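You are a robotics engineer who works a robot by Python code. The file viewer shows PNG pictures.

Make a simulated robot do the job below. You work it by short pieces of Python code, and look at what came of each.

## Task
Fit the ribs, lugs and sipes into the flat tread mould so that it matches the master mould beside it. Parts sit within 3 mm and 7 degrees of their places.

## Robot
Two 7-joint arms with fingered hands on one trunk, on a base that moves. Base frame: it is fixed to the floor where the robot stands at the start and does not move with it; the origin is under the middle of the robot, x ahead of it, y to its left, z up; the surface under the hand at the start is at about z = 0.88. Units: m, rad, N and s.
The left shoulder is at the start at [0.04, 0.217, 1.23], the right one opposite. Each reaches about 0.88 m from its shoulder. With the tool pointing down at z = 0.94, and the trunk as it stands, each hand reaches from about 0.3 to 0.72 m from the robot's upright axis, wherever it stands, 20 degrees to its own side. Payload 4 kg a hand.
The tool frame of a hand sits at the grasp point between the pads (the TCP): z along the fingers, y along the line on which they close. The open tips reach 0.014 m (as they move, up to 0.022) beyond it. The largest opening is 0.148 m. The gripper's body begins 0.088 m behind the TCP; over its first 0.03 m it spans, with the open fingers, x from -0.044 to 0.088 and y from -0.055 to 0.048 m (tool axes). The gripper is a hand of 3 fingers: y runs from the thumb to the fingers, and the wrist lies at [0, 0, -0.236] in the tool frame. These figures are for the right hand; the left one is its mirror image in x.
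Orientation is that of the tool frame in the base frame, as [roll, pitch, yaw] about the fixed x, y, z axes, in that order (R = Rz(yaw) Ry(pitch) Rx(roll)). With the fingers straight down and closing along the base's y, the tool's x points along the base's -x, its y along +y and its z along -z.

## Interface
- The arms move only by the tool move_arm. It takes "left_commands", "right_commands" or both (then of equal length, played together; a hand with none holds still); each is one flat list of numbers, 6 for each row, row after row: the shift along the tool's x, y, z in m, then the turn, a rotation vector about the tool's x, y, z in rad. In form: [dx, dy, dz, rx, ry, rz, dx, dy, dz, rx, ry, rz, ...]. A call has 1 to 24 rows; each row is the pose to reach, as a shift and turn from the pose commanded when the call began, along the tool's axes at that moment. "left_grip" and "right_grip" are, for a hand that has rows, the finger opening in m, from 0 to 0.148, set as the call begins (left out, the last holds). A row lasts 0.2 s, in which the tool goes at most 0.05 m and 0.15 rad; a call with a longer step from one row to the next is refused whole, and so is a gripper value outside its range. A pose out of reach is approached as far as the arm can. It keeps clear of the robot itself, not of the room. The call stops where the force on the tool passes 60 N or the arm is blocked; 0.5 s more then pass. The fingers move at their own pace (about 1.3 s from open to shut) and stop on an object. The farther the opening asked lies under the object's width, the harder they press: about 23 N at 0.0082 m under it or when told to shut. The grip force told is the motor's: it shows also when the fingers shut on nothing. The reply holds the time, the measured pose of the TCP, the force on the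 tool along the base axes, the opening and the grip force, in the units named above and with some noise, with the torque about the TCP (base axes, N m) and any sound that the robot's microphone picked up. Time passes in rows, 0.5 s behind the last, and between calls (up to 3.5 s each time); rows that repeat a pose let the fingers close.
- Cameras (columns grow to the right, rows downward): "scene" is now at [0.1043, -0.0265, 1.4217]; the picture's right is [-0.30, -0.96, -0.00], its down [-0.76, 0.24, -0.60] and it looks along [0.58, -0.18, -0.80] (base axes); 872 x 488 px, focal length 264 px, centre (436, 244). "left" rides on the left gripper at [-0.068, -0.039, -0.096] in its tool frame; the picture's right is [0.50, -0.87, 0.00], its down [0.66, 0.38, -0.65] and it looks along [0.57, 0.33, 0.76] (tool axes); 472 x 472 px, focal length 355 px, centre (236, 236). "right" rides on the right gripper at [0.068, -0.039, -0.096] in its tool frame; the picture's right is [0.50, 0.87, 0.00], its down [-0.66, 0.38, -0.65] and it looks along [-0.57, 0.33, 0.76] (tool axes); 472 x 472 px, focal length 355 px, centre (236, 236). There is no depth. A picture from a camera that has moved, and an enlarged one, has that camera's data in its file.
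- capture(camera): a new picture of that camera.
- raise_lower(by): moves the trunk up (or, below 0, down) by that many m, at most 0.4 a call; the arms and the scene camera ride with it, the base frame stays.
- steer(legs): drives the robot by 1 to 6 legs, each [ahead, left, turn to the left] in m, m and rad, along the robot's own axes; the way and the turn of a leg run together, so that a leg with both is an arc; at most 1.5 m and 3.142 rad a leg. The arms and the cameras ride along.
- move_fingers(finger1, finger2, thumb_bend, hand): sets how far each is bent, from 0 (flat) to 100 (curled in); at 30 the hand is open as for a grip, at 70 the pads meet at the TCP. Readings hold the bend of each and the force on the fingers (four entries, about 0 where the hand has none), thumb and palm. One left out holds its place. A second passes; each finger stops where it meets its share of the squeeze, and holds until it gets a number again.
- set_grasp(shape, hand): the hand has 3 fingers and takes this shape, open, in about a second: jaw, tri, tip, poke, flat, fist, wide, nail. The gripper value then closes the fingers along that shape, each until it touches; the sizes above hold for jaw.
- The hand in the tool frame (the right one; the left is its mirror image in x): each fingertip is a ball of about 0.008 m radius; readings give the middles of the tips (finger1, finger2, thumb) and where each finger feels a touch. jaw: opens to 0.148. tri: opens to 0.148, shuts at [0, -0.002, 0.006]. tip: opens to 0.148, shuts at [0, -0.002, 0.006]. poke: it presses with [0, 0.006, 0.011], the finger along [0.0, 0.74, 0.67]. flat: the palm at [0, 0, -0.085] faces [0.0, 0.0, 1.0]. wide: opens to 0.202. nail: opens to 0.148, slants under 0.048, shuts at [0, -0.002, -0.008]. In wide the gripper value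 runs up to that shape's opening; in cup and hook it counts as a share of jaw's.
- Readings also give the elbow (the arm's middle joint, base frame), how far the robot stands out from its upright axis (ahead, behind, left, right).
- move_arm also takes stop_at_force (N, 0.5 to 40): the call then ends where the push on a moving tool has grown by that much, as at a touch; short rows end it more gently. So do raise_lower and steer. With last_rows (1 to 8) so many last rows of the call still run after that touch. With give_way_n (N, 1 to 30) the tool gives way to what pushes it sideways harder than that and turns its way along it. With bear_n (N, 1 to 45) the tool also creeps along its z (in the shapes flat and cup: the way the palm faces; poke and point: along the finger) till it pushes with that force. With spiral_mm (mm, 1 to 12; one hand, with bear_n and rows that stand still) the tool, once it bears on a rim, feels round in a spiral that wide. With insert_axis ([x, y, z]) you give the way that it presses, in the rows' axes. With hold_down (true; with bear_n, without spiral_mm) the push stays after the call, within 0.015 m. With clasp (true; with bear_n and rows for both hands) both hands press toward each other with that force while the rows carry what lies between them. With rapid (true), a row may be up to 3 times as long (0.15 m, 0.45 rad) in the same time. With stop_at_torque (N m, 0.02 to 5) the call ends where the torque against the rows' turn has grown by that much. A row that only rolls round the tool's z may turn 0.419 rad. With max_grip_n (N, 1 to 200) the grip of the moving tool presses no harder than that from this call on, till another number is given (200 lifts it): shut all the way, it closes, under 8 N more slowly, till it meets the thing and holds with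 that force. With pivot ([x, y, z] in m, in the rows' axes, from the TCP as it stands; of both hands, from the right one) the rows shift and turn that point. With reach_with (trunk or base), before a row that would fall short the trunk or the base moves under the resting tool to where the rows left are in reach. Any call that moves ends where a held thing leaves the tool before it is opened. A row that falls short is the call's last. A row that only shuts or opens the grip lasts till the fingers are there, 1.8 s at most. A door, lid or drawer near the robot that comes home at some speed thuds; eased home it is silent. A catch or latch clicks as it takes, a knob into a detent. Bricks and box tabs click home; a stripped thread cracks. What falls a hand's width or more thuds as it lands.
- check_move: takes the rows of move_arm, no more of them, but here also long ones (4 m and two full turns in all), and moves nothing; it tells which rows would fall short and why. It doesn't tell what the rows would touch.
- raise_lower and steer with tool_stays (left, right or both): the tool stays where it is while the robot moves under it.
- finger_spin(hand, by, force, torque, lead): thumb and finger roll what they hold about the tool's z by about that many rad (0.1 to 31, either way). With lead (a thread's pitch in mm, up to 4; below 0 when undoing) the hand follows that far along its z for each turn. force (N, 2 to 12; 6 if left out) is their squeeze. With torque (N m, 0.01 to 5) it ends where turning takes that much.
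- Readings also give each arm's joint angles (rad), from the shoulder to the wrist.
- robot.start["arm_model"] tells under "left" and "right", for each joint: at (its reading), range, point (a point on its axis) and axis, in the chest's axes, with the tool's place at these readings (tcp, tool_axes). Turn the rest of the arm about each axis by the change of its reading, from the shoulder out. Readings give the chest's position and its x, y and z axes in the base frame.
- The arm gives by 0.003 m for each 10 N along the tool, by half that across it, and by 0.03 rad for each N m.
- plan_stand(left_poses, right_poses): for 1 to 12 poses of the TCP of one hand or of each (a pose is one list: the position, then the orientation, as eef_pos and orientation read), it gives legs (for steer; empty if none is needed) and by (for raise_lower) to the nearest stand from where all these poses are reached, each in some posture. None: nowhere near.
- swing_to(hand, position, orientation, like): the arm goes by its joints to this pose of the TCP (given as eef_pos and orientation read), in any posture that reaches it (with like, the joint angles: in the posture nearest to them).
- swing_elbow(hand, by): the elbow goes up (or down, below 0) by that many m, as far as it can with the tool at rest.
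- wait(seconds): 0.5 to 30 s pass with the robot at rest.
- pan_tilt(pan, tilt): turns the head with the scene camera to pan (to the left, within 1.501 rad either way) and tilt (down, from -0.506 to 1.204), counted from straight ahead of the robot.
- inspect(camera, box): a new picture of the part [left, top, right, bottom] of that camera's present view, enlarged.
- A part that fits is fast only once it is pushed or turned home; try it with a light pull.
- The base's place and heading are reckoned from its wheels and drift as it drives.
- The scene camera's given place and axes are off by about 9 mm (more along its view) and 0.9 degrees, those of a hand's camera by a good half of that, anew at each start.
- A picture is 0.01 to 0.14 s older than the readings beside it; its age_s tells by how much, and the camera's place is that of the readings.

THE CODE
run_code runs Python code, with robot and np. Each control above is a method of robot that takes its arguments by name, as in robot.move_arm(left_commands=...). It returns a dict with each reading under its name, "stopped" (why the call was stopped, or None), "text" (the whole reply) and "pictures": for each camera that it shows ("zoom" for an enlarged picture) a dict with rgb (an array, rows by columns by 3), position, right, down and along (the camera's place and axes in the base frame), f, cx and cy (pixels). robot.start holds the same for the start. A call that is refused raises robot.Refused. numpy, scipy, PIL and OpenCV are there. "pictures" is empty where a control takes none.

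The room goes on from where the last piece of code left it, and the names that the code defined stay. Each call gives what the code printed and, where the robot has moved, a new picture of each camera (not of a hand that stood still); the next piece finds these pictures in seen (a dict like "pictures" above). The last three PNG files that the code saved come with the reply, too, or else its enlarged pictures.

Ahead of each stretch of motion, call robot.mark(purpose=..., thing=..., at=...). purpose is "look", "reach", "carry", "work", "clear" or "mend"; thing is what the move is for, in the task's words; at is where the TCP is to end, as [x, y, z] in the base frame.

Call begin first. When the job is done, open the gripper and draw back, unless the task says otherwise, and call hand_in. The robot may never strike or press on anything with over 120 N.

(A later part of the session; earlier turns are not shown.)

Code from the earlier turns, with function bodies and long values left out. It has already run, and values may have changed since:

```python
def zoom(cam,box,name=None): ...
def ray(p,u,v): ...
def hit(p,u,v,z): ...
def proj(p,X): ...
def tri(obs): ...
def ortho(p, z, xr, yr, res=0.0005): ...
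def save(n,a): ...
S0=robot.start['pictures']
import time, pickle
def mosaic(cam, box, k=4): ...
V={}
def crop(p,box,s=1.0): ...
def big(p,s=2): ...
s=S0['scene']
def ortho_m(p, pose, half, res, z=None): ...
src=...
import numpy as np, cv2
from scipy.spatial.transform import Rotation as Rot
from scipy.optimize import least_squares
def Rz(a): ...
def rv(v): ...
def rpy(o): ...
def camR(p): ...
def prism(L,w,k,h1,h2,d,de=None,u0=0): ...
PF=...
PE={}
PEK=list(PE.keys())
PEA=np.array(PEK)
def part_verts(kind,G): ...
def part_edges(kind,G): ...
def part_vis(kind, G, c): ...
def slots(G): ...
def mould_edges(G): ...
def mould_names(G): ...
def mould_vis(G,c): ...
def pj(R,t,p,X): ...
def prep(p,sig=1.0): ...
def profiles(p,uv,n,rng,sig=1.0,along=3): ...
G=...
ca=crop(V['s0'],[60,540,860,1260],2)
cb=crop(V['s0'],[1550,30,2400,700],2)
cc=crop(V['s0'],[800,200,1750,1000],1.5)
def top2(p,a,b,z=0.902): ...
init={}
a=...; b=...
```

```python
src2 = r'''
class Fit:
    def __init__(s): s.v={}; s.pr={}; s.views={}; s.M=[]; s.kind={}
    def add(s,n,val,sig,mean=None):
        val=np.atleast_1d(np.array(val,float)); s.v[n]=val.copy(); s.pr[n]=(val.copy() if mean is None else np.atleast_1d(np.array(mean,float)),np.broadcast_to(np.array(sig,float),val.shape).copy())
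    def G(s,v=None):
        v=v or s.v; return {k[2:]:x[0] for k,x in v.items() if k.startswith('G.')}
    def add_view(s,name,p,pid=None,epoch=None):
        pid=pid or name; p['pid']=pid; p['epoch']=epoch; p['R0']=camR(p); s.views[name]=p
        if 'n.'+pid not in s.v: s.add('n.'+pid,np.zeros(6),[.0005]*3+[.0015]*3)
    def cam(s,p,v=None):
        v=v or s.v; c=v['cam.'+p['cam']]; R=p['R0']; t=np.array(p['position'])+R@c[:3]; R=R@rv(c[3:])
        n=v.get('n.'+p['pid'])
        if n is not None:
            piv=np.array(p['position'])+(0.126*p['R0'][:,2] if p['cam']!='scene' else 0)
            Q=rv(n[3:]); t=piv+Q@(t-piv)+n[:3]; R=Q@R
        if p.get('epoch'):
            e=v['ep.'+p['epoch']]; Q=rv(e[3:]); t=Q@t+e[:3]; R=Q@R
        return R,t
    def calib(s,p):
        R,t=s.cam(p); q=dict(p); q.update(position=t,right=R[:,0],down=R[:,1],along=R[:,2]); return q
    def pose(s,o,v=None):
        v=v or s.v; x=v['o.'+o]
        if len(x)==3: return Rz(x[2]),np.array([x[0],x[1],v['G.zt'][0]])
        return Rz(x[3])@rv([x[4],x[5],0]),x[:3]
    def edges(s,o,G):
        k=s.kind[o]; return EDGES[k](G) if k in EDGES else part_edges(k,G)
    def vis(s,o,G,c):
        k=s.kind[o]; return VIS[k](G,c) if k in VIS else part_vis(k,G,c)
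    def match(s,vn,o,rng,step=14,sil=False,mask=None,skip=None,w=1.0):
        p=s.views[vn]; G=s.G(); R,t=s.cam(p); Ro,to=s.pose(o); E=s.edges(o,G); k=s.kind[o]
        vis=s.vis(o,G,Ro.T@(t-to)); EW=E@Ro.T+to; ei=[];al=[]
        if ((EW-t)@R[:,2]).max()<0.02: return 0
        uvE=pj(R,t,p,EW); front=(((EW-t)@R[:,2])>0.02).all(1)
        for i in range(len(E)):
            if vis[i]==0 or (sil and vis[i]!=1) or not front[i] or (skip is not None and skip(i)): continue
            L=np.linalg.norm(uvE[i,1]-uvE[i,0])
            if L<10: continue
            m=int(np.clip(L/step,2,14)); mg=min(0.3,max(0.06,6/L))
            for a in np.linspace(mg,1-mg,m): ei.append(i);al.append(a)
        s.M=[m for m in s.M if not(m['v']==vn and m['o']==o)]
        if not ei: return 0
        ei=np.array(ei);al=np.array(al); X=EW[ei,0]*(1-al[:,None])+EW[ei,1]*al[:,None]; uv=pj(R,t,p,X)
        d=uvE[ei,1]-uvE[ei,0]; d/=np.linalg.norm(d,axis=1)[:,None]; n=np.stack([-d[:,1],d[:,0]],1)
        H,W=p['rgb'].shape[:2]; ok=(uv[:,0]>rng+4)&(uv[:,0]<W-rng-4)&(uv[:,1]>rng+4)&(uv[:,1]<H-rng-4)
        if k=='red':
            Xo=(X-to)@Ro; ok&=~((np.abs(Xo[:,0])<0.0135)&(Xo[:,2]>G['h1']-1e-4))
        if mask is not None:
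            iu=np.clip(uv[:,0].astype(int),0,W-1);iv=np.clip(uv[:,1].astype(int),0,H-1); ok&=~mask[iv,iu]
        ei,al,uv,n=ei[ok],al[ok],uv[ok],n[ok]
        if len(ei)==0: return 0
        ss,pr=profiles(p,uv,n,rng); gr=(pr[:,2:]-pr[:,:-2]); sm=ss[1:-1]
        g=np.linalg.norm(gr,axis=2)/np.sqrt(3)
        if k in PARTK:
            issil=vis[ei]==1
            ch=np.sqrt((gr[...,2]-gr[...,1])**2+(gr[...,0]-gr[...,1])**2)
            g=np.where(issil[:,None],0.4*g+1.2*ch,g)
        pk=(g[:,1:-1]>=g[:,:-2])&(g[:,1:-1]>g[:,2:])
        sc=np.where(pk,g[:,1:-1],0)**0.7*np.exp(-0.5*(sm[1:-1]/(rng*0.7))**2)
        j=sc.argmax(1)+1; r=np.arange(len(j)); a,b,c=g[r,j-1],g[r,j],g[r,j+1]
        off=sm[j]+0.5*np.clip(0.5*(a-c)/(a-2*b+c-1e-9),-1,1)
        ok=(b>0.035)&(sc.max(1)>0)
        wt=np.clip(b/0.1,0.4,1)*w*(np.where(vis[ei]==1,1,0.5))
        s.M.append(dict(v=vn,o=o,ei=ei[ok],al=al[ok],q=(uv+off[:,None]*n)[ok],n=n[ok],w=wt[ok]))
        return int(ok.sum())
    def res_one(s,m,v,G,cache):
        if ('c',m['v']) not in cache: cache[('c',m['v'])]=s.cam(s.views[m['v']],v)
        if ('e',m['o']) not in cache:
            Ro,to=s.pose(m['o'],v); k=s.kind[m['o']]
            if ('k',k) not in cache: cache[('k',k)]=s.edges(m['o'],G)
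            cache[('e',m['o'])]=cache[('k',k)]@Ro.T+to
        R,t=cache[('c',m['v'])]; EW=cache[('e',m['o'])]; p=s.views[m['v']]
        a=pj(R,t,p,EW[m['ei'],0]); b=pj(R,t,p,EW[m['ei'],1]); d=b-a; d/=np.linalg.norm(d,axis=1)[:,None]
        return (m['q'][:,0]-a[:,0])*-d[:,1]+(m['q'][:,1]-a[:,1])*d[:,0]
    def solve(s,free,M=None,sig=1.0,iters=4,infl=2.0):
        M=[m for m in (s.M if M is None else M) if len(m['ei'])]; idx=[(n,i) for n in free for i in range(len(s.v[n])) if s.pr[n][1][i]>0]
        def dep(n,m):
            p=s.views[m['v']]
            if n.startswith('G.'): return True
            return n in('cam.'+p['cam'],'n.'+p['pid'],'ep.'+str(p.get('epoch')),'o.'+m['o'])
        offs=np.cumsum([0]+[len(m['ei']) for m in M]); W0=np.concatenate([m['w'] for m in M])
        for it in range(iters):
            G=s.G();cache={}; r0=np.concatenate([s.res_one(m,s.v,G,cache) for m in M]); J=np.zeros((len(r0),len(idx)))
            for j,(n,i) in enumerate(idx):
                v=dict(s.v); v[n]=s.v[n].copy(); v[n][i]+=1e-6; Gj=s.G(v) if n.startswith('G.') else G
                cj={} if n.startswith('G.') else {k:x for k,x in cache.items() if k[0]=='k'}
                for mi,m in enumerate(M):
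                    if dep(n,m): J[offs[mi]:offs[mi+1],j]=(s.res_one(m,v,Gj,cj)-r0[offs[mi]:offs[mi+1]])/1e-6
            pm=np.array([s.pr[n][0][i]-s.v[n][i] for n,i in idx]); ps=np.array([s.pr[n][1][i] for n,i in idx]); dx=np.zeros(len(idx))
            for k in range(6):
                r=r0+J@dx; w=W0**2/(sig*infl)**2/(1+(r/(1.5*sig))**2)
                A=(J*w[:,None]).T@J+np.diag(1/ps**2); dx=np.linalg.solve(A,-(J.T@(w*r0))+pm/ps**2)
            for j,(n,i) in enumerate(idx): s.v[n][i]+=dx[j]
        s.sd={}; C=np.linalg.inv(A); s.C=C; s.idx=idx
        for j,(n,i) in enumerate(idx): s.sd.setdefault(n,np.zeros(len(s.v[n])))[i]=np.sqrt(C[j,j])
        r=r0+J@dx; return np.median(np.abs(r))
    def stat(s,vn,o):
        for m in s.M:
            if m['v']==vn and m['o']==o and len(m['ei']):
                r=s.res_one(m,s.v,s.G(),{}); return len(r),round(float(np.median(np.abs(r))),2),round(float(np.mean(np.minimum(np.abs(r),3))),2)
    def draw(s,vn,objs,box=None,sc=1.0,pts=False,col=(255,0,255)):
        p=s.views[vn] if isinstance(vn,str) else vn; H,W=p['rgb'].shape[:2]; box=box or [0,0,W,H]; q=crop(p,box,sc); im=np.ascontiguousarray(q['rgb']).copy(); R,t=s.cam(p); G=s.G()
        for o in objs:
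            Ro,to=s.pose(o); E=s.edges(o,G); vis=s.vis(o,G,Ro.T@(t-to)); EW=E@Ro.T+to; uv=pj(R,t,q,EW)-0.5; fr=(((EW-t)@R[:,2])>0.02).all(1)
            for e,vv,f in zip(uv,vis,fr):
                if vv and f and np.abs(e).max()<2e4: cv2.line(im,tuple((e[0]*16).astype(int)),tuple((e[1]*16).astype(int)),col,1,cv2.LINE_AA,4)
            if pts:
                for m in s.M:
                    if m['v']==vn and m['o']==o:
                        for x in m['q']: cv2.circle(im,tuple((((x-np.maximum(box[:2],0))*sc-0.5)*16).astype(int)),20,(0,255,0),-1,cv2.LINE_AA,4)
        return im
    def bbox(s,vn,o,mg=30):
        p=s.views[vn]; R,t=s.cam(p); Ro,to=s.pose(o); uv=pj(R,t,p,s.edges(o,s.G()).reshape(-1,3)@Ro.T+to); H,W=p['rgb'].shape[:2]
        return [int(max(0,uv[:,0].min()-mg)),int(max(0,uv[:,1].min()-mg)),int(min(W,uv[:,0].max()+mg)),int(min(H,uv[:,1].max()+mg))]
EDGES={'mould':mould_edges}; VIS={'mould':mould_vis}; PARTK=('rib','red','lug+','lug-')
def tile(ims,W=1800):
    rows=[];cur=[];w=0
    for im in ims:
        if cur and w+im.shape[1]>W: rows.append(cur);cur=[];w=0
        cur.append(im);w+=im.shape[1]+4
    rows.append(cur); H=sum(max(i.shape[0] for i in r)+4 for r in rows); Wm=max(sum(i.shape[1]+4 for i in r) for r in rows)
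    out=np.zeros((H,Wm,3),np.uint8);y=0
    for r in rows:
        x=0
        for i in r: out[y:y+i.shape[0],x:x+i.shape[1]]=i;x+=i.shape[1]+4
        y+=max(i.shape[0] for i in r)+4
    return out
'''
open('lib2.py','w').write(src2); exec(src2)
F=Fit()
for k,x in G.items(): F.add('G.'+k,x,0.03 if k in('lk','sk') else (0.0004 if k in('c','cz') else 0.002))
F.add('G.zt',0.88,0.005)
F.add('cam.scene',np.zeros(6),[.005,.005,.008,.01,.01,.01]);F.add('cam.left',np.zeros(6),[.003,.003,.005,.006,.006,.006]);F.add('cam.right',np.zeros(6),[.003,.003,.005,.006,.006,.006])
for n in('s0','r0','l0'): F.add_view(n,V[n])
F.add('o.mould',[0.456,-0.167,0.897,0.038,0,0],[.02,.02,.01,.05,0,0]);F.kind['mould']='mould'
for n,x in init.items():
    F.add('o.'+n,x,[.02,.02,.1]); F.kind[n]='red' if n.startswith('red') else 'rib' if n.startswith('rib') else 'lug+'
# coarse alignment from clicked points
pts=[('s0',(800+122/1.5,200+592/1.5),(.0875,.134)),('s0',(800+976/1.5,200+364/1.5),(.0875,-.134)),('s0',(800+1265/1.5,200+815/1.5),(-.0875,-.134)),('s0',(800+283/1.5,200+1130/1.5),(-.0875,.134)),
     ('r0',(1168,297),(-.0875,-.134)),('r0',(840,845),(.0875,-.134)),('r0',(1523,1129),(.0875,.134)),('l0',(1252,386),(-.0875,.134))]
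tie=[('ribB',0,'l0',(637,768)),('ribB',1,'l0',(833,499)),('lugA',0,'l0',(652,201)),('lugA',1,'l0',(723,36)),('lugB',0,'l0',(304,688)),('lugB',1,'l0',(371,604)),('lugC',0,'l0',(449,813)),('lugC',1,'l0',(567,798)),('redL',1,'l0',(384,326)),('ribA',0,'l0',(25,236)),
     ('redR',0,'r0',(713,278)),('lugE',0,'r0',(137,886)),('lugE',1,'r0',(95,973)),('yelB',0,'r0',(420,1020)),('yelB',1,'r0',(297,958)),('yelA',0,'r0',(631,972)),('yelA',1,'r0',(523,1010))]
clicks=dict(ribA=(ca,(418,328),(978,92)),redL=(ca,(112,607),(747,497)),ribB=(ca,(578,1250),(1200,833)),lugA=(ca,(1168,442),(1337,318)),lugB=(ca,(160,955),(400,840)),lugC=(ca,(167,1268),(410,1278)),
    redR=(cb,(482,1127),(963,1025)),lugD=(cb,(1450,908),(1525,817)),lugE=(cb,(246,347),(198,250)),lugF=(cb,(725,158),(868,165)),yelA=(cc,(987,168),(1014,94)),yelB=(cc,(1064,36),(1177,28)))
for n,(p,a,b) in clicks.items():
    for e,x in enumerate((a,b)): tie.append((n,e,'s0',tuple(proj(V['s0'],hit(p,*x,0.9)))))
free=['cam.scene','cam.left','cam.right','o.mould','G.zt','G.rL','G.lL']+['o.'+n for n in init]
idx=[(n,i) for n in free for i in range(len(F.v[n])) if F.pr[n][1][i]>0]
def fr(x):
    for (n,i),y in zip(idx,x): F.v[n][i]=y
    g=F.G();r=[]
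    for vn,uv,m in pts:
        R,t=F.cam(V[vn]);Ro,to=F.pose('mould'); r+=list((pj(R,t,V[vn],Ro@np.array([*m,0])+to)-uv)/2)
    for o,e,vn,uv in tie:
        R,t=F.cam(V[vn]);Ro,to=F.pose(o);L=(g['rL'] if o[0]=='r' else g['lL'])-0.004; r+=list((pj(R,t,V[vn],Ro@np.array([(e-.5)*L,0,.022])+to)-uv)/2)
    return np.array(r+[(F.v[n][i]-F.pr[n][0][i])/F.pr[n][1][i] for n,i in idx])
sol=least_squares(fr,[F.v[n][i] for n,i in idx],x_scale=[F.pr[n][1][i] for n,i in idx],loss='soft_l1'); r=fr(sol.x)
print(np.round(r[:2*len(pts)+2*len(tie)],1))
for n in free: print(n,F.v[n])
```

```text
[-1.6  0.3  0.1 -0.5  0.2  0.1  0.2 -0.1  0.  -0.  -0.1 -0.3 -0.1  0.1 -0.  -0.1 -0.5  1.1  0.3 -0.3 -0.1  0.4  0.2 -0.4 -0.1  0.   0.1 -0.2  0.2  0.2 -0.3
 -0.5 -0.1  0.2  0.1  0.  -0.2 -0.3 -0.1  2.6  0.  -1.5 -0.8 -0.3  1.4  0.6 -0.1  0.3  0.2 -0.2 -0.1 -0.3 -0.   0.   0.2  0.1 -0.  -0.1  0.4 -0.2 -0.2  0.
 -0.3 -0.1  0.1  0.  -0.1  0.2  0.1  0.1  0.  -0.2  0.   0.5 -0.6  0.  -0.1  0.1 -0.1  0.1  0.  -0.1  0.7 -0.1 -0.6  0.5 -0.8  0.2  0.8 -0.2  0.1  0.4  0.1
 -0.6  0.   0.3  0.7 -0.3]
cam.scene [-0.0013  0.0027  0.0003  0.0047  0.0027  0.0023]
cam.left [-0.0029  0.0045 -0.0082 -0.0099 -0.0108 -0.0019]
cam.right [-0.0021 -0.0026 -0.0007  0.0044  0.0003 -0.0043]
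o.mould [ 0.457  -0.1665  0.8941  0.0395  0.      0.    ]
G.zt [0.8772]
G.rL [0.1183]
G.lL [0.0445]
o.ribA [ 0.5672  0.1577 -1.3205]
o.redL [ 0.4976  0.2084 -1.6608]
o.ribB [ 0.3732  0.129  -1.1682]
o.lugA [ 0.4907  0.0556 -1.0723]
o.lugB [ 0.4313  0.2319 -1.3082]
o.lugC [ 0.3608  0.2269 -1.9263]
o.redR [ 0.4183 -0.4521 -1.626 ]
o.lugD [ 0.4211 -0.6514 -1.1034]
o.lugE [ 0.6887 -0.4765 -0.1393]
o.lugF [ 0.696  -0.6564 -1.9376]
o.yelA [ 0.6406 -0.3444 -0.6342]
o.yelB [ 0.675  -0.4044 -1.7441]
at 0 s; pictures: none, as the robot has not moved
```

```python
import copy
parts=list(init)
vis0={'s0':parts,'r0':['redR','lugE','yelA','yelB','lugA','ribA'],'l0':['ribA','redL','ribB','lugA','lugB','lugC']}
def fingermask(p,dil=9):
    a=p['rgb'].astype(np.float32)+8; m=((a[...,1]/a[...,0]>1.55)&(a[...,2]/a[...,1]<1.2)&(a[...,2]/a[...,0]>1.35)).astype(np.uint8)
    m=cv2.morphologyEx(m,cv2.MORPH_OPEN,np.ones((7,7),np.uint8)); return cv2.dilate(m,np.ones((dil,dil),np.uint8))>0
FM={n:fingermask(V[n]) for n in V}
def hand_test(o,views):
    out={}
    x0=F.v['o.'+o].copy()
    for k in('lug+','lug-'):
        F.kind[o]=k; F.v['o.'+o]=x0.copy()
        for rng in(6,4,3):
            for vn in views: F.match(vn,o,rng,step=6,mask=FM.get(vn))
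            F.solve(['o.'+o],[m for m in F.M if m['o']==o and m['v'] in views],iters=2)
        out[k]=([F.stat(vn,o) for vn in views],F.v['o.'+o].copy())
    return out
for rng in(6,4):
    for vn in vis0:
        F.match(vn,'mould',rng,step=25)
        for o in vis0[vn]:
            if o[0]=='r': F.match(vn,o,rng+2,mask=FM[vn])
    free=['cam.scene','cam.left','cam.right','o.mould','G.zt']+['o.'+n for n in parts if n[0]=='r']+['G.'+k for k in G if k not in('lL','lw','ld','lde','c','cz')]
    print(F.solve(free))
for o in parts:
    if o[0]!='r':
        r=hand_test(o,[vn for vn in vis0 if o in vis0[vn]]); print(o,{k:x[0] for k,x in r.items()})
        best=min(r,key=lambda k:np.mean([t[2] for t in r[k][0]])); F.kind[o]=best; F.v['o.'+o]=r[best][1]
for rng in(4,3):
    for vn in vis0:
        F.match(vn,'mould',rng-1,step=25)
        for o in vis0[vn]: F.match(vn,o,rng+1,step=8,mask=FM[vn])
    free=['cam.scene','cam.left','cam.right','o.mould','G.zt']+['o.'+n for n in parts]+['G.'+k for k in G]+['n.s0','n.r0','n.l0']
    print(F.solve(free))
print({k:round(x*1000,2) for k,x in F.G().items()}); print(F.kind)
for n in free[:4]: print(n,F.v[n],F.sd[n])
save('a.png',tile([F.draw(vn,[o],F.bbox(vn,o,12),2.0) for vn in vis0 for o in vis0[vn] if o[0]!='r']))
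save('b.png',tile([F.draw('l0',['mould'],[1100,0,1700,400],2.0),F.draw('r0',['mould'],[900,380,1500,900],2.0)]))
```

```text
0.6456079236513919
0.6039748808681116
lugA {'lug+': [(77, 0.41, 0.8), (73, 0.41, 0.55), (82, 0.51, 0.83)], 'lug-': [(67, 0.72, 0.92), (57, 0.47, 0.54), (69, 0.41, 0.88)]}
lugB {'lug+': [(73, 0.29, 0.59), (109, 0.57, 0.96)], 'lug-': [(57, 0.25, 0.62), (89, 0.57, 0.98)]}
lugC {'lug+': [(49, 0.36, 0.53), (62, 0.58, 0.98)], 'lug-': [(76, 0.37, 0.5), (79, 0.51, 0.89)]}
lugD {'lug+': [(75, 0.34, 0.52)], 'lug-': [(72, 0.51, 0.66)]}
lugE {'lug+': [(52, 0.76, 0.96), (90, 0.88, 1.01)], 'lug-': [(51, 0.45, 0.69), (92, 0.45, 0.7)]}
lugF {'lug+': [(56, 0.41, 0.78)], 'lug-': [(65, 0.3, 0.63)]}
yelA {'lug+': [(73, 0.65, 0.88), (78, 0.29, 0.47)], 'lug-': [(66, 0.98, 1.15), (62, 0.67, 0.91)]}
yelB {'lug+': [(63, 1.0, 1.2), (47, 0.6, 0.57)], 'lug-': [(70, 0.96, 1.07), (83, 0.65, 0.73)]}
0.4208743303482131
0.3903068618287516
{'rL': np.float64(117.1), 'rw': np.float64(9.24), 'h1': np.float64(19.83), 'h2': np.float64(25.22), 'd': np.float64(1.77), 'rde': np.float64(1.89), 'lL': np.float64(44.35), 'lw': np.float64(9.24), 'lk': np.float64(351.04), 'ld': np.float64(1.76), 'lde': np.float64(1.93), 'rx': np.float64(26.49), 'ry': np.float64(63.15), 'sRL': np.float64(118.05), 'sRw': np.float64(10.34), 'lx': np.float64(57.99), 'lp': np.float64(40.74), 'lyF': np.float64(-0.03), 'lyN': np.float64(0.11), 'sLL': np.float64(45.44), 'sLw': np.float64(10.42), 'sp': np.float64(22.39), 'sy': np.float64(0.06), 'sk': np.float64(308.74), 'sSL': np.float64(34.63), 'sSw': np.float64(3.01), 'c': np.float64(0.12), 'cz': np.float64(0.46), 'zt': np.float64(877.04)}
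{'mould': 'mould', 'ribA': 'rib', 'redL': 'red', 'ribB': 'rib', 'lugA': 'lug+', 'lugB': 'lug+', 'lugC': 'lug-', 'redR': 'red', 'lugD': 'lug+', 'lugE': 'lug-', 'lugF': 'lug-', 'yelA': 'lug+', 'yelB': 'lug+'}
cam.scene [-0.001   0.0031  0.0066  0.0079  0.003   0.0013] [0.0023 0.0023 0.0033 0.0019 0.0028 0.0032]
cam.left [-0.001   0.0028 -0.0067 -0.0101 -0.0072 -0.0029] [0.0022 0.0022 0.0024 0.0023 0.003  0.0031]
cam.right [-0.0006 -0.0014  0.0013  0.0041  0.001  -0.0038] [0.0022 0.0021 0.0027 0.0019 0.0027 0.003 ]
o.mould [ 0.4566 -0.167   0.8979  0.0401  0.      0.    ] [0.0021 0.002  0.0026 0.0036 0.     0.    ]
at 0 s; pictures: a.png, b.png
```

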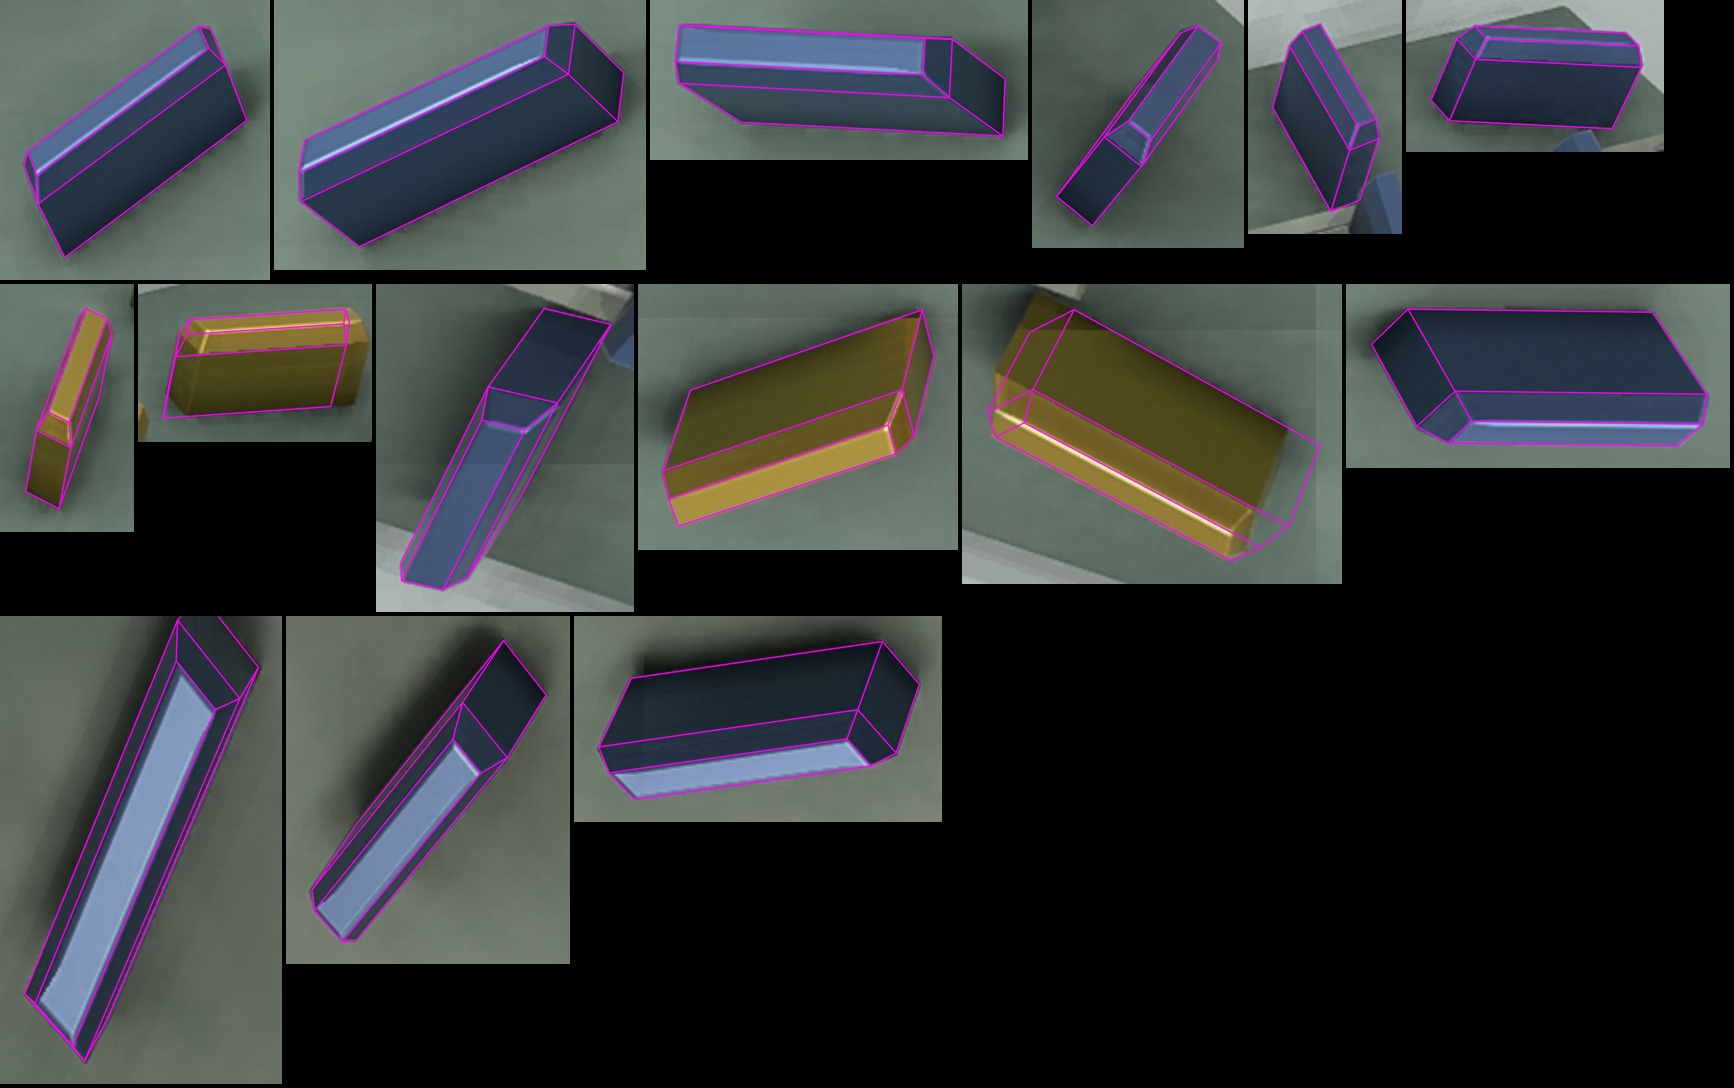

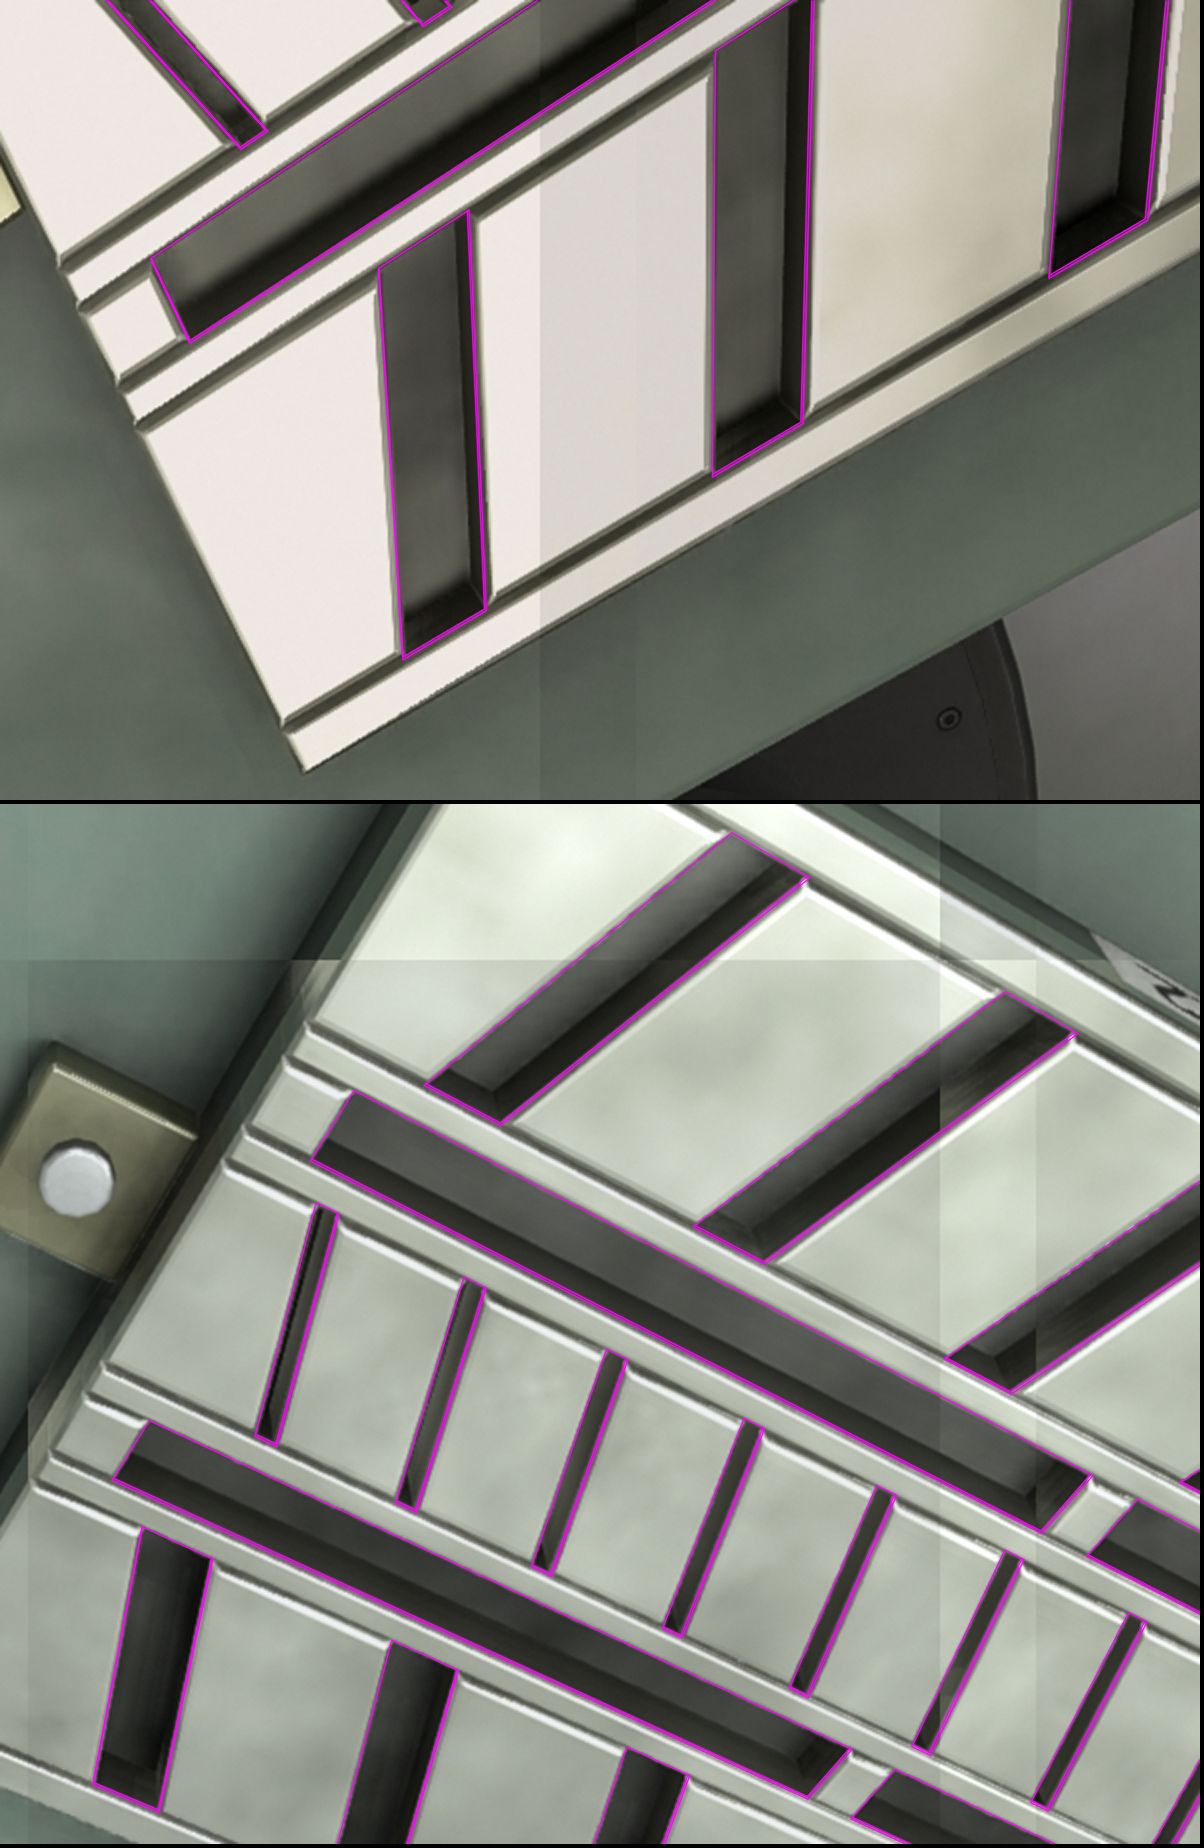

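```python
F.kind['yelB']='lug-'; F.v['o.yelB']=np.array([0.675,-0.4044,-1.7441])
for rng in(8,5,3):
    for vn in('s0','r0'): F.match(vn,'yelB',rng,step=8)
    F.solve(['o.yelB'],[m for m in F.M if m['o']=='yelB'])
print(F.stat('s0','yelB'),F.stat('r0','yelB'))
cs=F.calib(V['s0']); cr=F.calib(V['r0']); cl=F.calib(V['l0'])
def sb(u,v): return (cs,1550+u/2,30+v/2)
def sc_(u,v): return (cs,800+u/1.5,200+v/1.5)
print('master corners',tri([sb(490,943),(cr,503,392)]),tri([sb(105,461),(cr,342,897)]), hit(*sb(1452,666),0.898))
print('master rib top end',tri([sb(412,688),(cr,372,607)]))
print('master gold sipe far top',tri([sb(325,574),(cr,319,731)]),'near',tri([sb(435,653),(cr,309,620)]))
print('rack sipe 8 far top',tri([sc_(753,139),(cr,783,1118)]),'sipe1',tri([sc_(101,296),(cr,1292,1295)]))
print('rack corners',tri([sc_(884,240),(cr,757,967)]),tri([sc_(822,144),(cr,697,1068)]),tri([sc_(72,446),(cr,1391,1214)]))
a=zoom('right',[185,240,263,318]); b=zoom('right',[265,262,343,340]); 
c=zoom('scene',[376,196,416,226]); d=zoom('scene',[430,185,475,212])
save('a.png',np.hstack([big(a),big(b)])); save('b.png',np.vstack([c['rgb'],d['rgb']]))
save('c.png',tile([F.draw(vn,['yelB'],F.bbox(vn,'yelB',12),2.0) for vn in('s0','r0')]))
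```

```text
(55, 0.33, 0.46) (89, 0.56, 0.59)
master corners (array([ 0.4699, -0.4244,  0.8984]), array([0.0003, 0.0003])) (array([ 0.64  , -0.4168,  0.8993]), array([0.0002, 0.0002])) [ 0.4799 -0.6881  0.898 ]
master rib top end (array([ 0.5283, -0.4331,  0.9178]), array([0.0009, 0.0009]))
master gold sipe far top (array([ 0.5718, -0.4357,  0.915 ]), array([0.0001, 0.0001])) near (array([ 0.54  , -0.4459,  0.9157]), array([0.0001, 0.0001]))
rack sipe 8 far top (array([ 0.6537, -0.2616,  0.9069]), array([0.0002, 0.0002])) sipe1 (array([ 0.6454, -0.0481,  0.9067]), array([0., 0.]))
rack corners (array([ 0.613, -0.293,  0.889]), array([0.0014, 0.0014])) (array([ 0.6643, -0.2912,  0.8886]), array([0.0001, 0.0001])) (array([ 0.6044, -0.029 ,  0.8883]), array([0.0003, 0.0003]))
at 0 s; pictures: a.png, b.png, c.png
```

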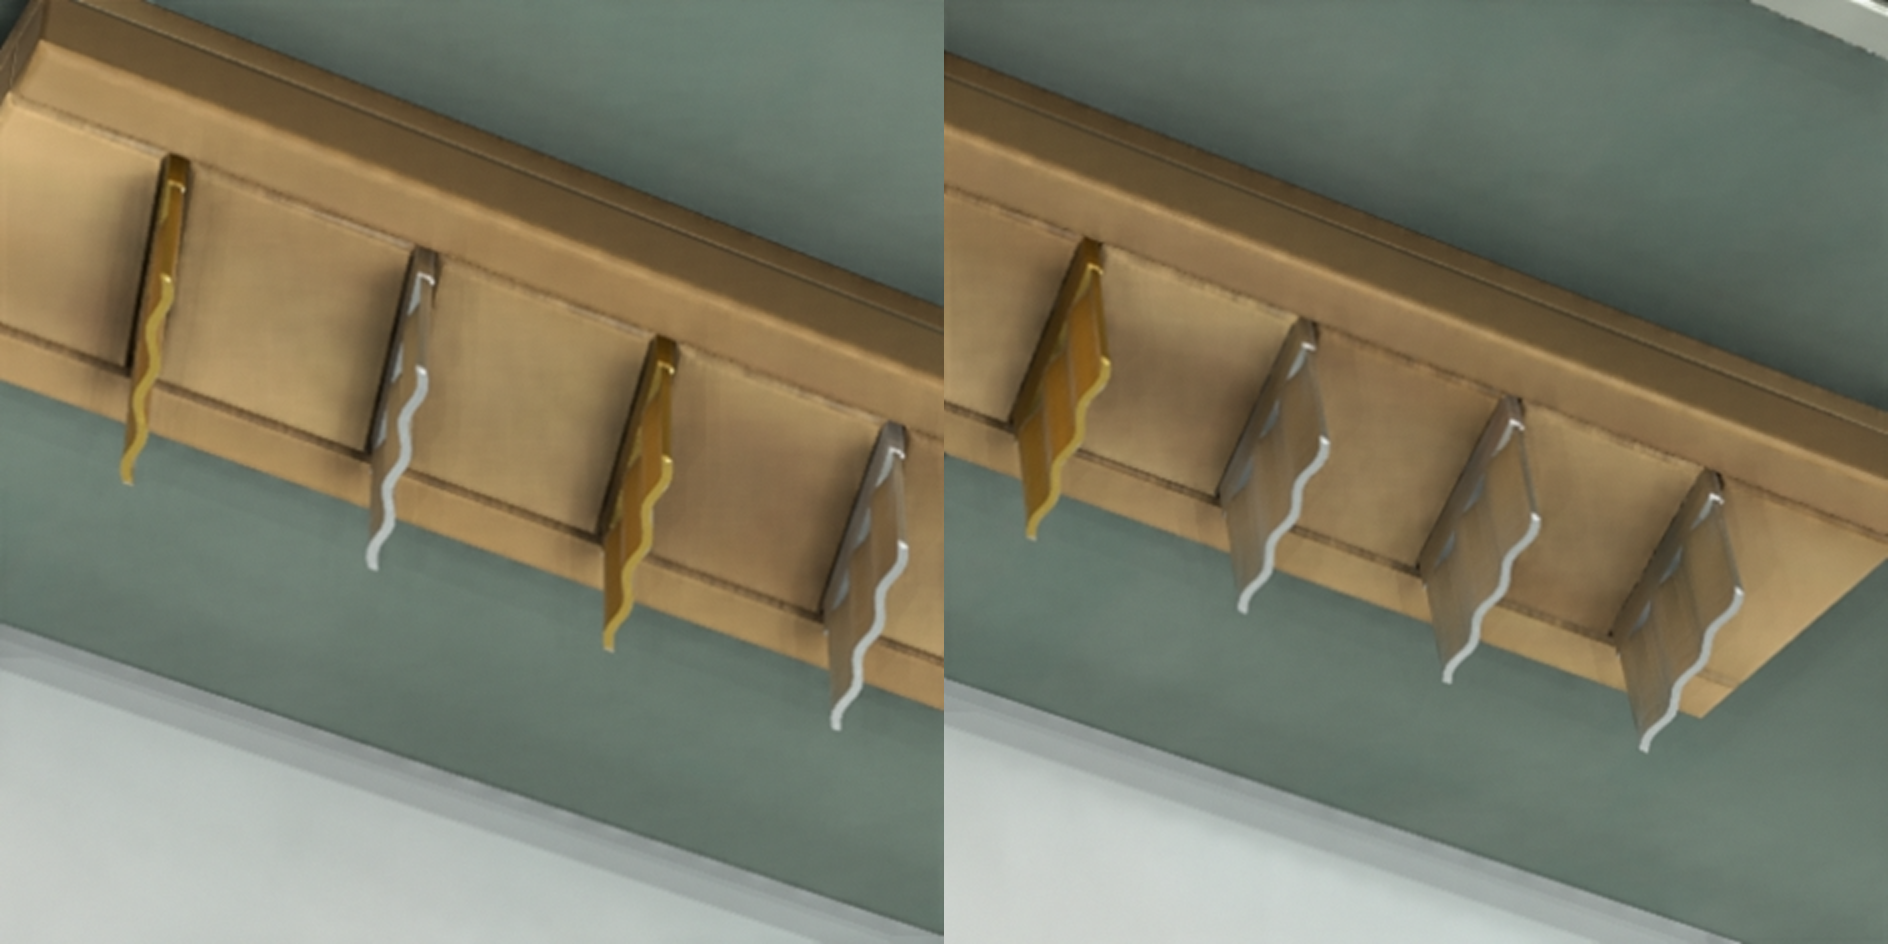

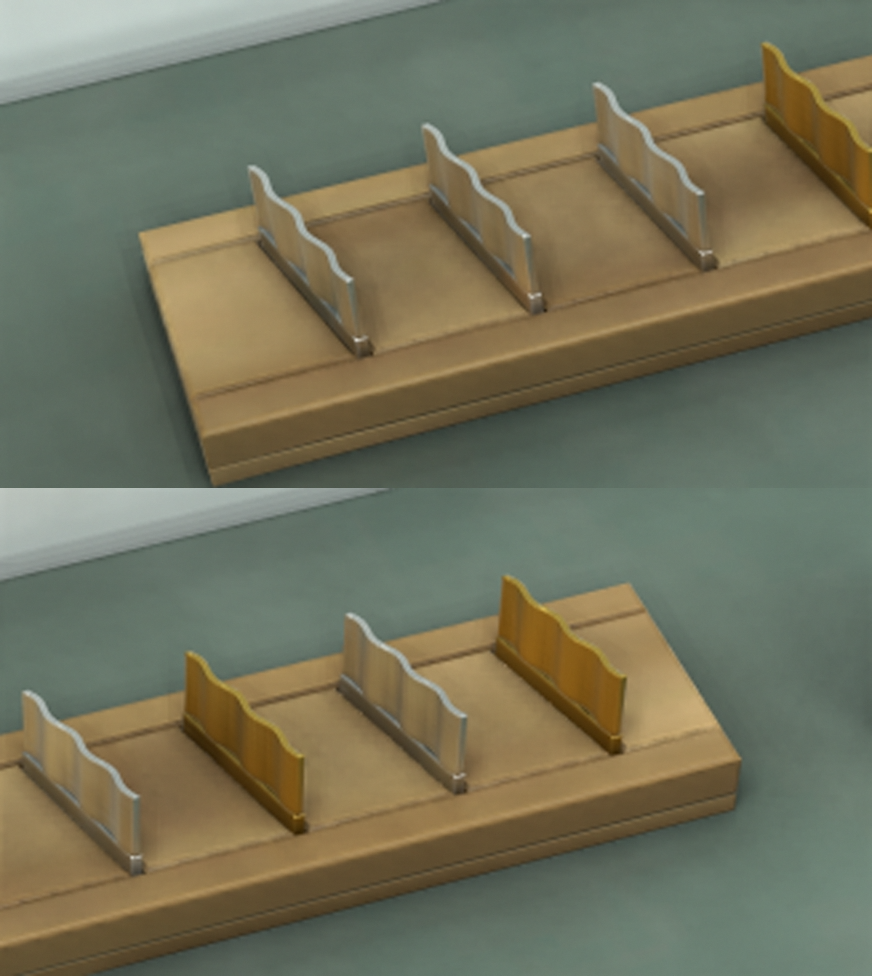

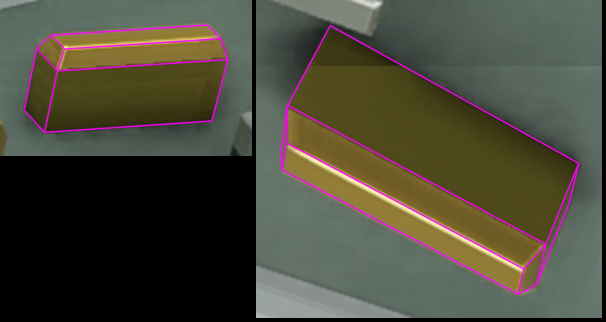

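```python
a=zoom('scene',[640,180,780,260]); b=zoom('scene',[90,200,270,300]); 
for p in(a,b): p.update(cam='scene',pid='s0',R0=camR(p))
wa,wb=F.calib(a),F.calib(b)
save('a.png',np.vstack([a['rgb'],b['rgb']]))
a=zoom('scene',[500,20,740,230]); b=zoom('scene',[230,0,450,230])
save('b.png',np.vstack([a['rgb'],b['rgb']]))
print('table far right corner',hit(*sb(807,134),0.877),'far edge',hit(*sb(0,322),0.877),hit(cr,0,920,0.877),hit(cr,1500,1438,0.877))
```

```text
table far right corner [ 0.7344 -0.6933  0.877 ] far edge [ 0.7244 -0.4329  0.877 ] [ 0.7271 -0.5122  0.877 ] [0.7142 0.1403 0.877 ]
at 0 s; pictures: a.png, b.png
```

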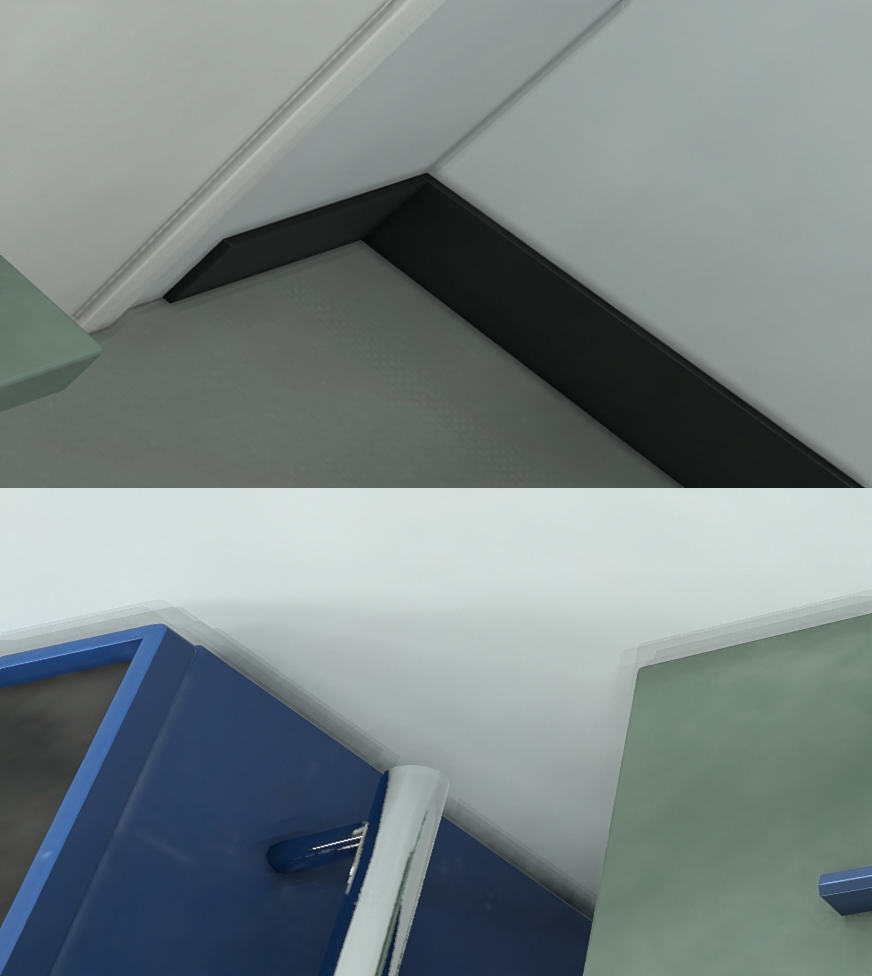

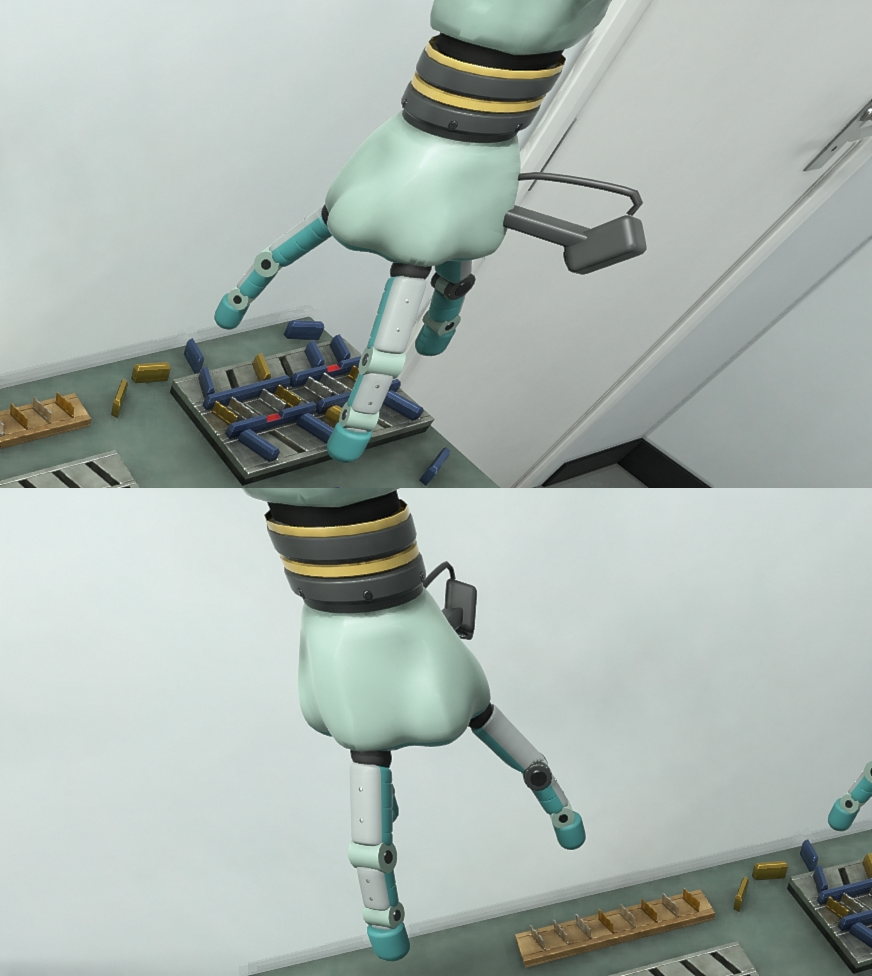

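```python
A=hit(wa,170,302,0);B=hit(wa,361,240,0);print(A,B, hit(wa,130,310,0))
th=0.040; n=np.array([np.cos(th),np.sin(th),0])
print('skirting offsets',A@n,B@n,'table far edge',np.array([0.7344,-0.6933,0])@n,np.array([0.7244,-0.4329,0])@n)
for o in parts: print(o,F.kind[o],F.v['o.'+o],round(np.degrees(F.v['o.'+o][2]),1),'n.x',round(F.v['o.'+o][:2]@n[:2],3))
def slot_pose(name):
    g=F.G();cx,cy,a,L,w,k=slots(g)[name];Ro,to=F.pose('mould');return Ro@np.array([cx,cy,0])+to, a+F.v['o.mould'][3]
def Rh(psi): return Rz(psi)@np.diag([-1.,1,-1])
def P6(p,psi): return [float(x) for x in p]+[float(x) for x in Rot.from_matrix(Rh(psi)).as_euler('xyz')]
d=np.radians
def pp(o,psi): return P6([*F.v['o.'+o][:2],0.902],d(psi))
def sp_(nm,psi): return P6(slot_pose(nm)[0]+[0,0,.016],d(psi))
Lp=[pp('ribA',104),pp('redL',85),pp('ribB',113),pp('lugA',119),pp('lugC',70),sp_('ribNR',92),sp_('ribFL',92),sp_('lugF1',202),sp_('lugN1',163),P6([.63,-.053,.91],d(199)),P6([.637,-.266,.91],d(199))]
Rp=[pp('redR',87),pp('lugD',117),pp('lugE',-8),pp('lugF',69),pp('yelA',-36),pp('yelB',80),sp_('ribFR',92),sp_('lugF3',22),sp_('lugN2',-17),sp_('lugN6',-17),P6([.637,-.266,.91],d(19))]
r=robot.plan_stand(left_poses=Lp,right_poses=Rp); print(r['text'])
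r=robot.plan_stand(right_poses=Rp); print(r['text'])
r=robot.plan_stand(left_poses=Lp); print(r['text'])
```

```text
[ 0.785  -1.9486  0.    ] [ 0.7948 -2.2465  0.    ] [ 0.7891 -1.8946  0.    ]
skirting offsets 0.7064447110474718 0.704359491256449 table far edge 0.7060879529402287 0.7065091744958185
ribA rib [ 0.5649  0.1532 -1.3181] -75.5 n.x 0.571
redL red [ 0.4964  0.2031 -1.6622] -95.2 n.x 0.504
ribB rib [ 0.3736  0.1246 -1.1672] -66.9 n.x 0.378
lugA lug+ [ 0.4897  0.0524 -1.0609] -60.8 n.x 0.491
lugB lug+ [ 0.4308  0.2262 -1.3136] -75.3 n.x 0.439
lugC lug- [ 0.3613  0.2212 -1.9241] -110.2 n.x 0.37
redR red [ 0.4187 -0.4493 -1.6099] -92.2 n.x 0.4
lugD lug+ [ 0.4211 -0.6457 -1.0687] -61.2 n.x 0.395
lugE lug- [ 0.6878 -0.474  -0.1283] -7.4 n.x 0.668
lugF lug- [ 0.6936 -0.6516 -1.9537] -111.9 n.x 0.667
yelA lug+ [ 0.6387 -0.3422 -0.6439] -36.9 n.x 0.625
yelB lug- [ 0.6729 -0.4025 -1.7702] -101.4 n.x 0.656
legs: None
by: None
legs: [[0.075, -0.3, 0.0], [0.0, 0.0, 0.524]]
by: 0.1
legs: [[0.075, -0.3, 0.0]]
by: 0.0
at 0 s; pictures: scene
```

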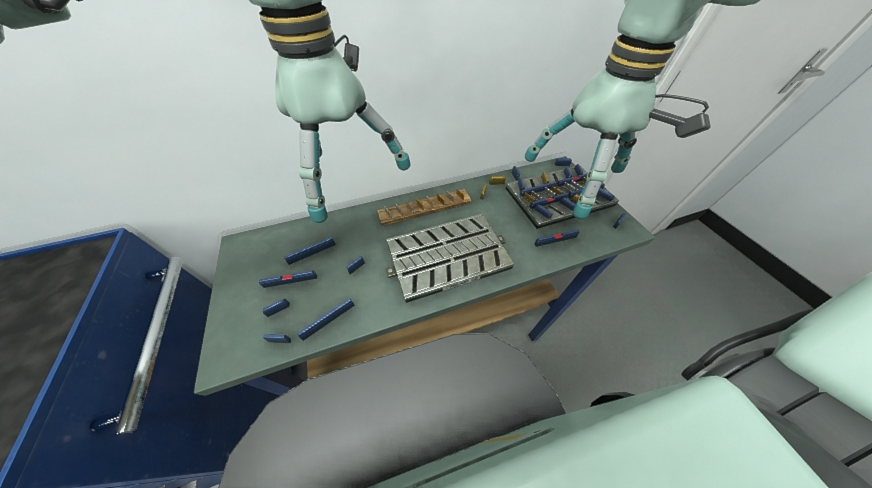

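```python
def Rt(psi,tilt=0,dirn=0.04):
    # hand pointing down, leaning so that the wrist moves against direction dirn
    ax=np.array([np.sin(dirn),-np.cos(dirn),0]); return rv(ax*tilt)@Rh(psi)
print(Rt(0,0.1)@[0,0,-0.236])
CMD={'left':(np.array([0.4531,-0.0003,1.1722]),Rh(0)),'right':(np.array([0.3831,-0.3539,1.138]),Rh(0))}
def rows_for(p0,R0,poses):
    out=[]
    for p,R in poses: out+=list(R0.T@(np.array(p)-p0))+list(Rot.from_matrix(R0.T@R).as_rotvec())
    return [float(x) for x in out]
def tostand(p,R,st):
    Q=Rz(-st[2]); return Q@(np.array(p)-[st[0],st[1],st[3] if len(st)>3 else 0]),Q@R
def feas(h,p,R,st):
    p,R=tostand(p,R,st); r=robot.plan_stand(**{h+'_poses':[[float(x) for x in p]+[float(x) for x in Rot.from_matrix(R).as_euler('xyz')]]})
    return 'ok' if (r['legs']==[] and r['by']==0) else str((r['legs'],r['by']))
def pq(o,psi,t=0): return np.array([*F.v['o.'+o][:2],0.902]),Rt(d(psi),d(t))
def sq(nm,psi,t=0): return slot_pose(nm)[0]+[0,0,.016],Rt(d(psi),d(t))
RT={'redR':pq('redR',88),'lugD':pq('lugD',119),'lugD-':pq('lugD',-61),'lugE':pq('lugE',-7,6),'lugF':pq('lugF',68,6),'yelA':pq('yelA',-37),'yelB':pq('yelB',79,3),'ribFR':sq('ribFR',92),'F3':sq('lugF3',22),'F6':sq('lugF6',22),'N2':sq('lugN2',-17),'N2f':sq('lugN2',163),'N4':sq('lugN4',-17),'N6':sq('lugN6',-17)}
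t0=time.time()
for st in [(0.06,-0.27,0.0)]:
    print(st)
    for k,(p,R) in RT.items(): print('  ',k,feas('right',p,R,st))
print(time.time()-t0)
st=(0.06,-0.27,0.0)
r=robot.check_move(right_commands=rows_for(*CMD['right'],[tostand(*RT[k],st) for k in('redR','ribFR','lugD','F6','lugF','N6','lugE','N2')])); print(r['text'])
```

```text
[-0.0235 -0.0009  0.2348]
(0.06, -0.27, 0.0)
   redR ok
   lugD ok
   lugD- ok
   lugE ([[0.075, 0.0, 0.0]], 0.0)
   lugF ([[0.075, -0.075, 0.0]], 0.0)
   yelA ([[0.075, 0.0, 0.0]], 0.0)
   yelB ([[0.075, 0.0, 0.0]], 0.0)
   ribFR ([], 0.1)
   F3 ([[0.0, 0.075, 0.0]], 0.0)
   F6 ([], 0.1)
   N2 ok
   N2f ok
   N4 ([], 0.1)
   N6 ([], 0.1)
3.3579154014587402
right hand would fall short: row 1, 2, 3, 4, 5, 6, 7, 8 (row 1: joint 1, 2 at its end (1 is at the shoulder); short by 0.017 m and 0.087 rad; another posture of the arm reaches the last pose; with reach_with the robot looks for a place from which the rows are in reach)
right fingertips at the last pose, as now bent (base frame): [[0.28, 0.223, 0.91], [0.416, 0.181, 0.91], [0.312, 0.084, 0.91]]
at 0 s; pictures: scene
```

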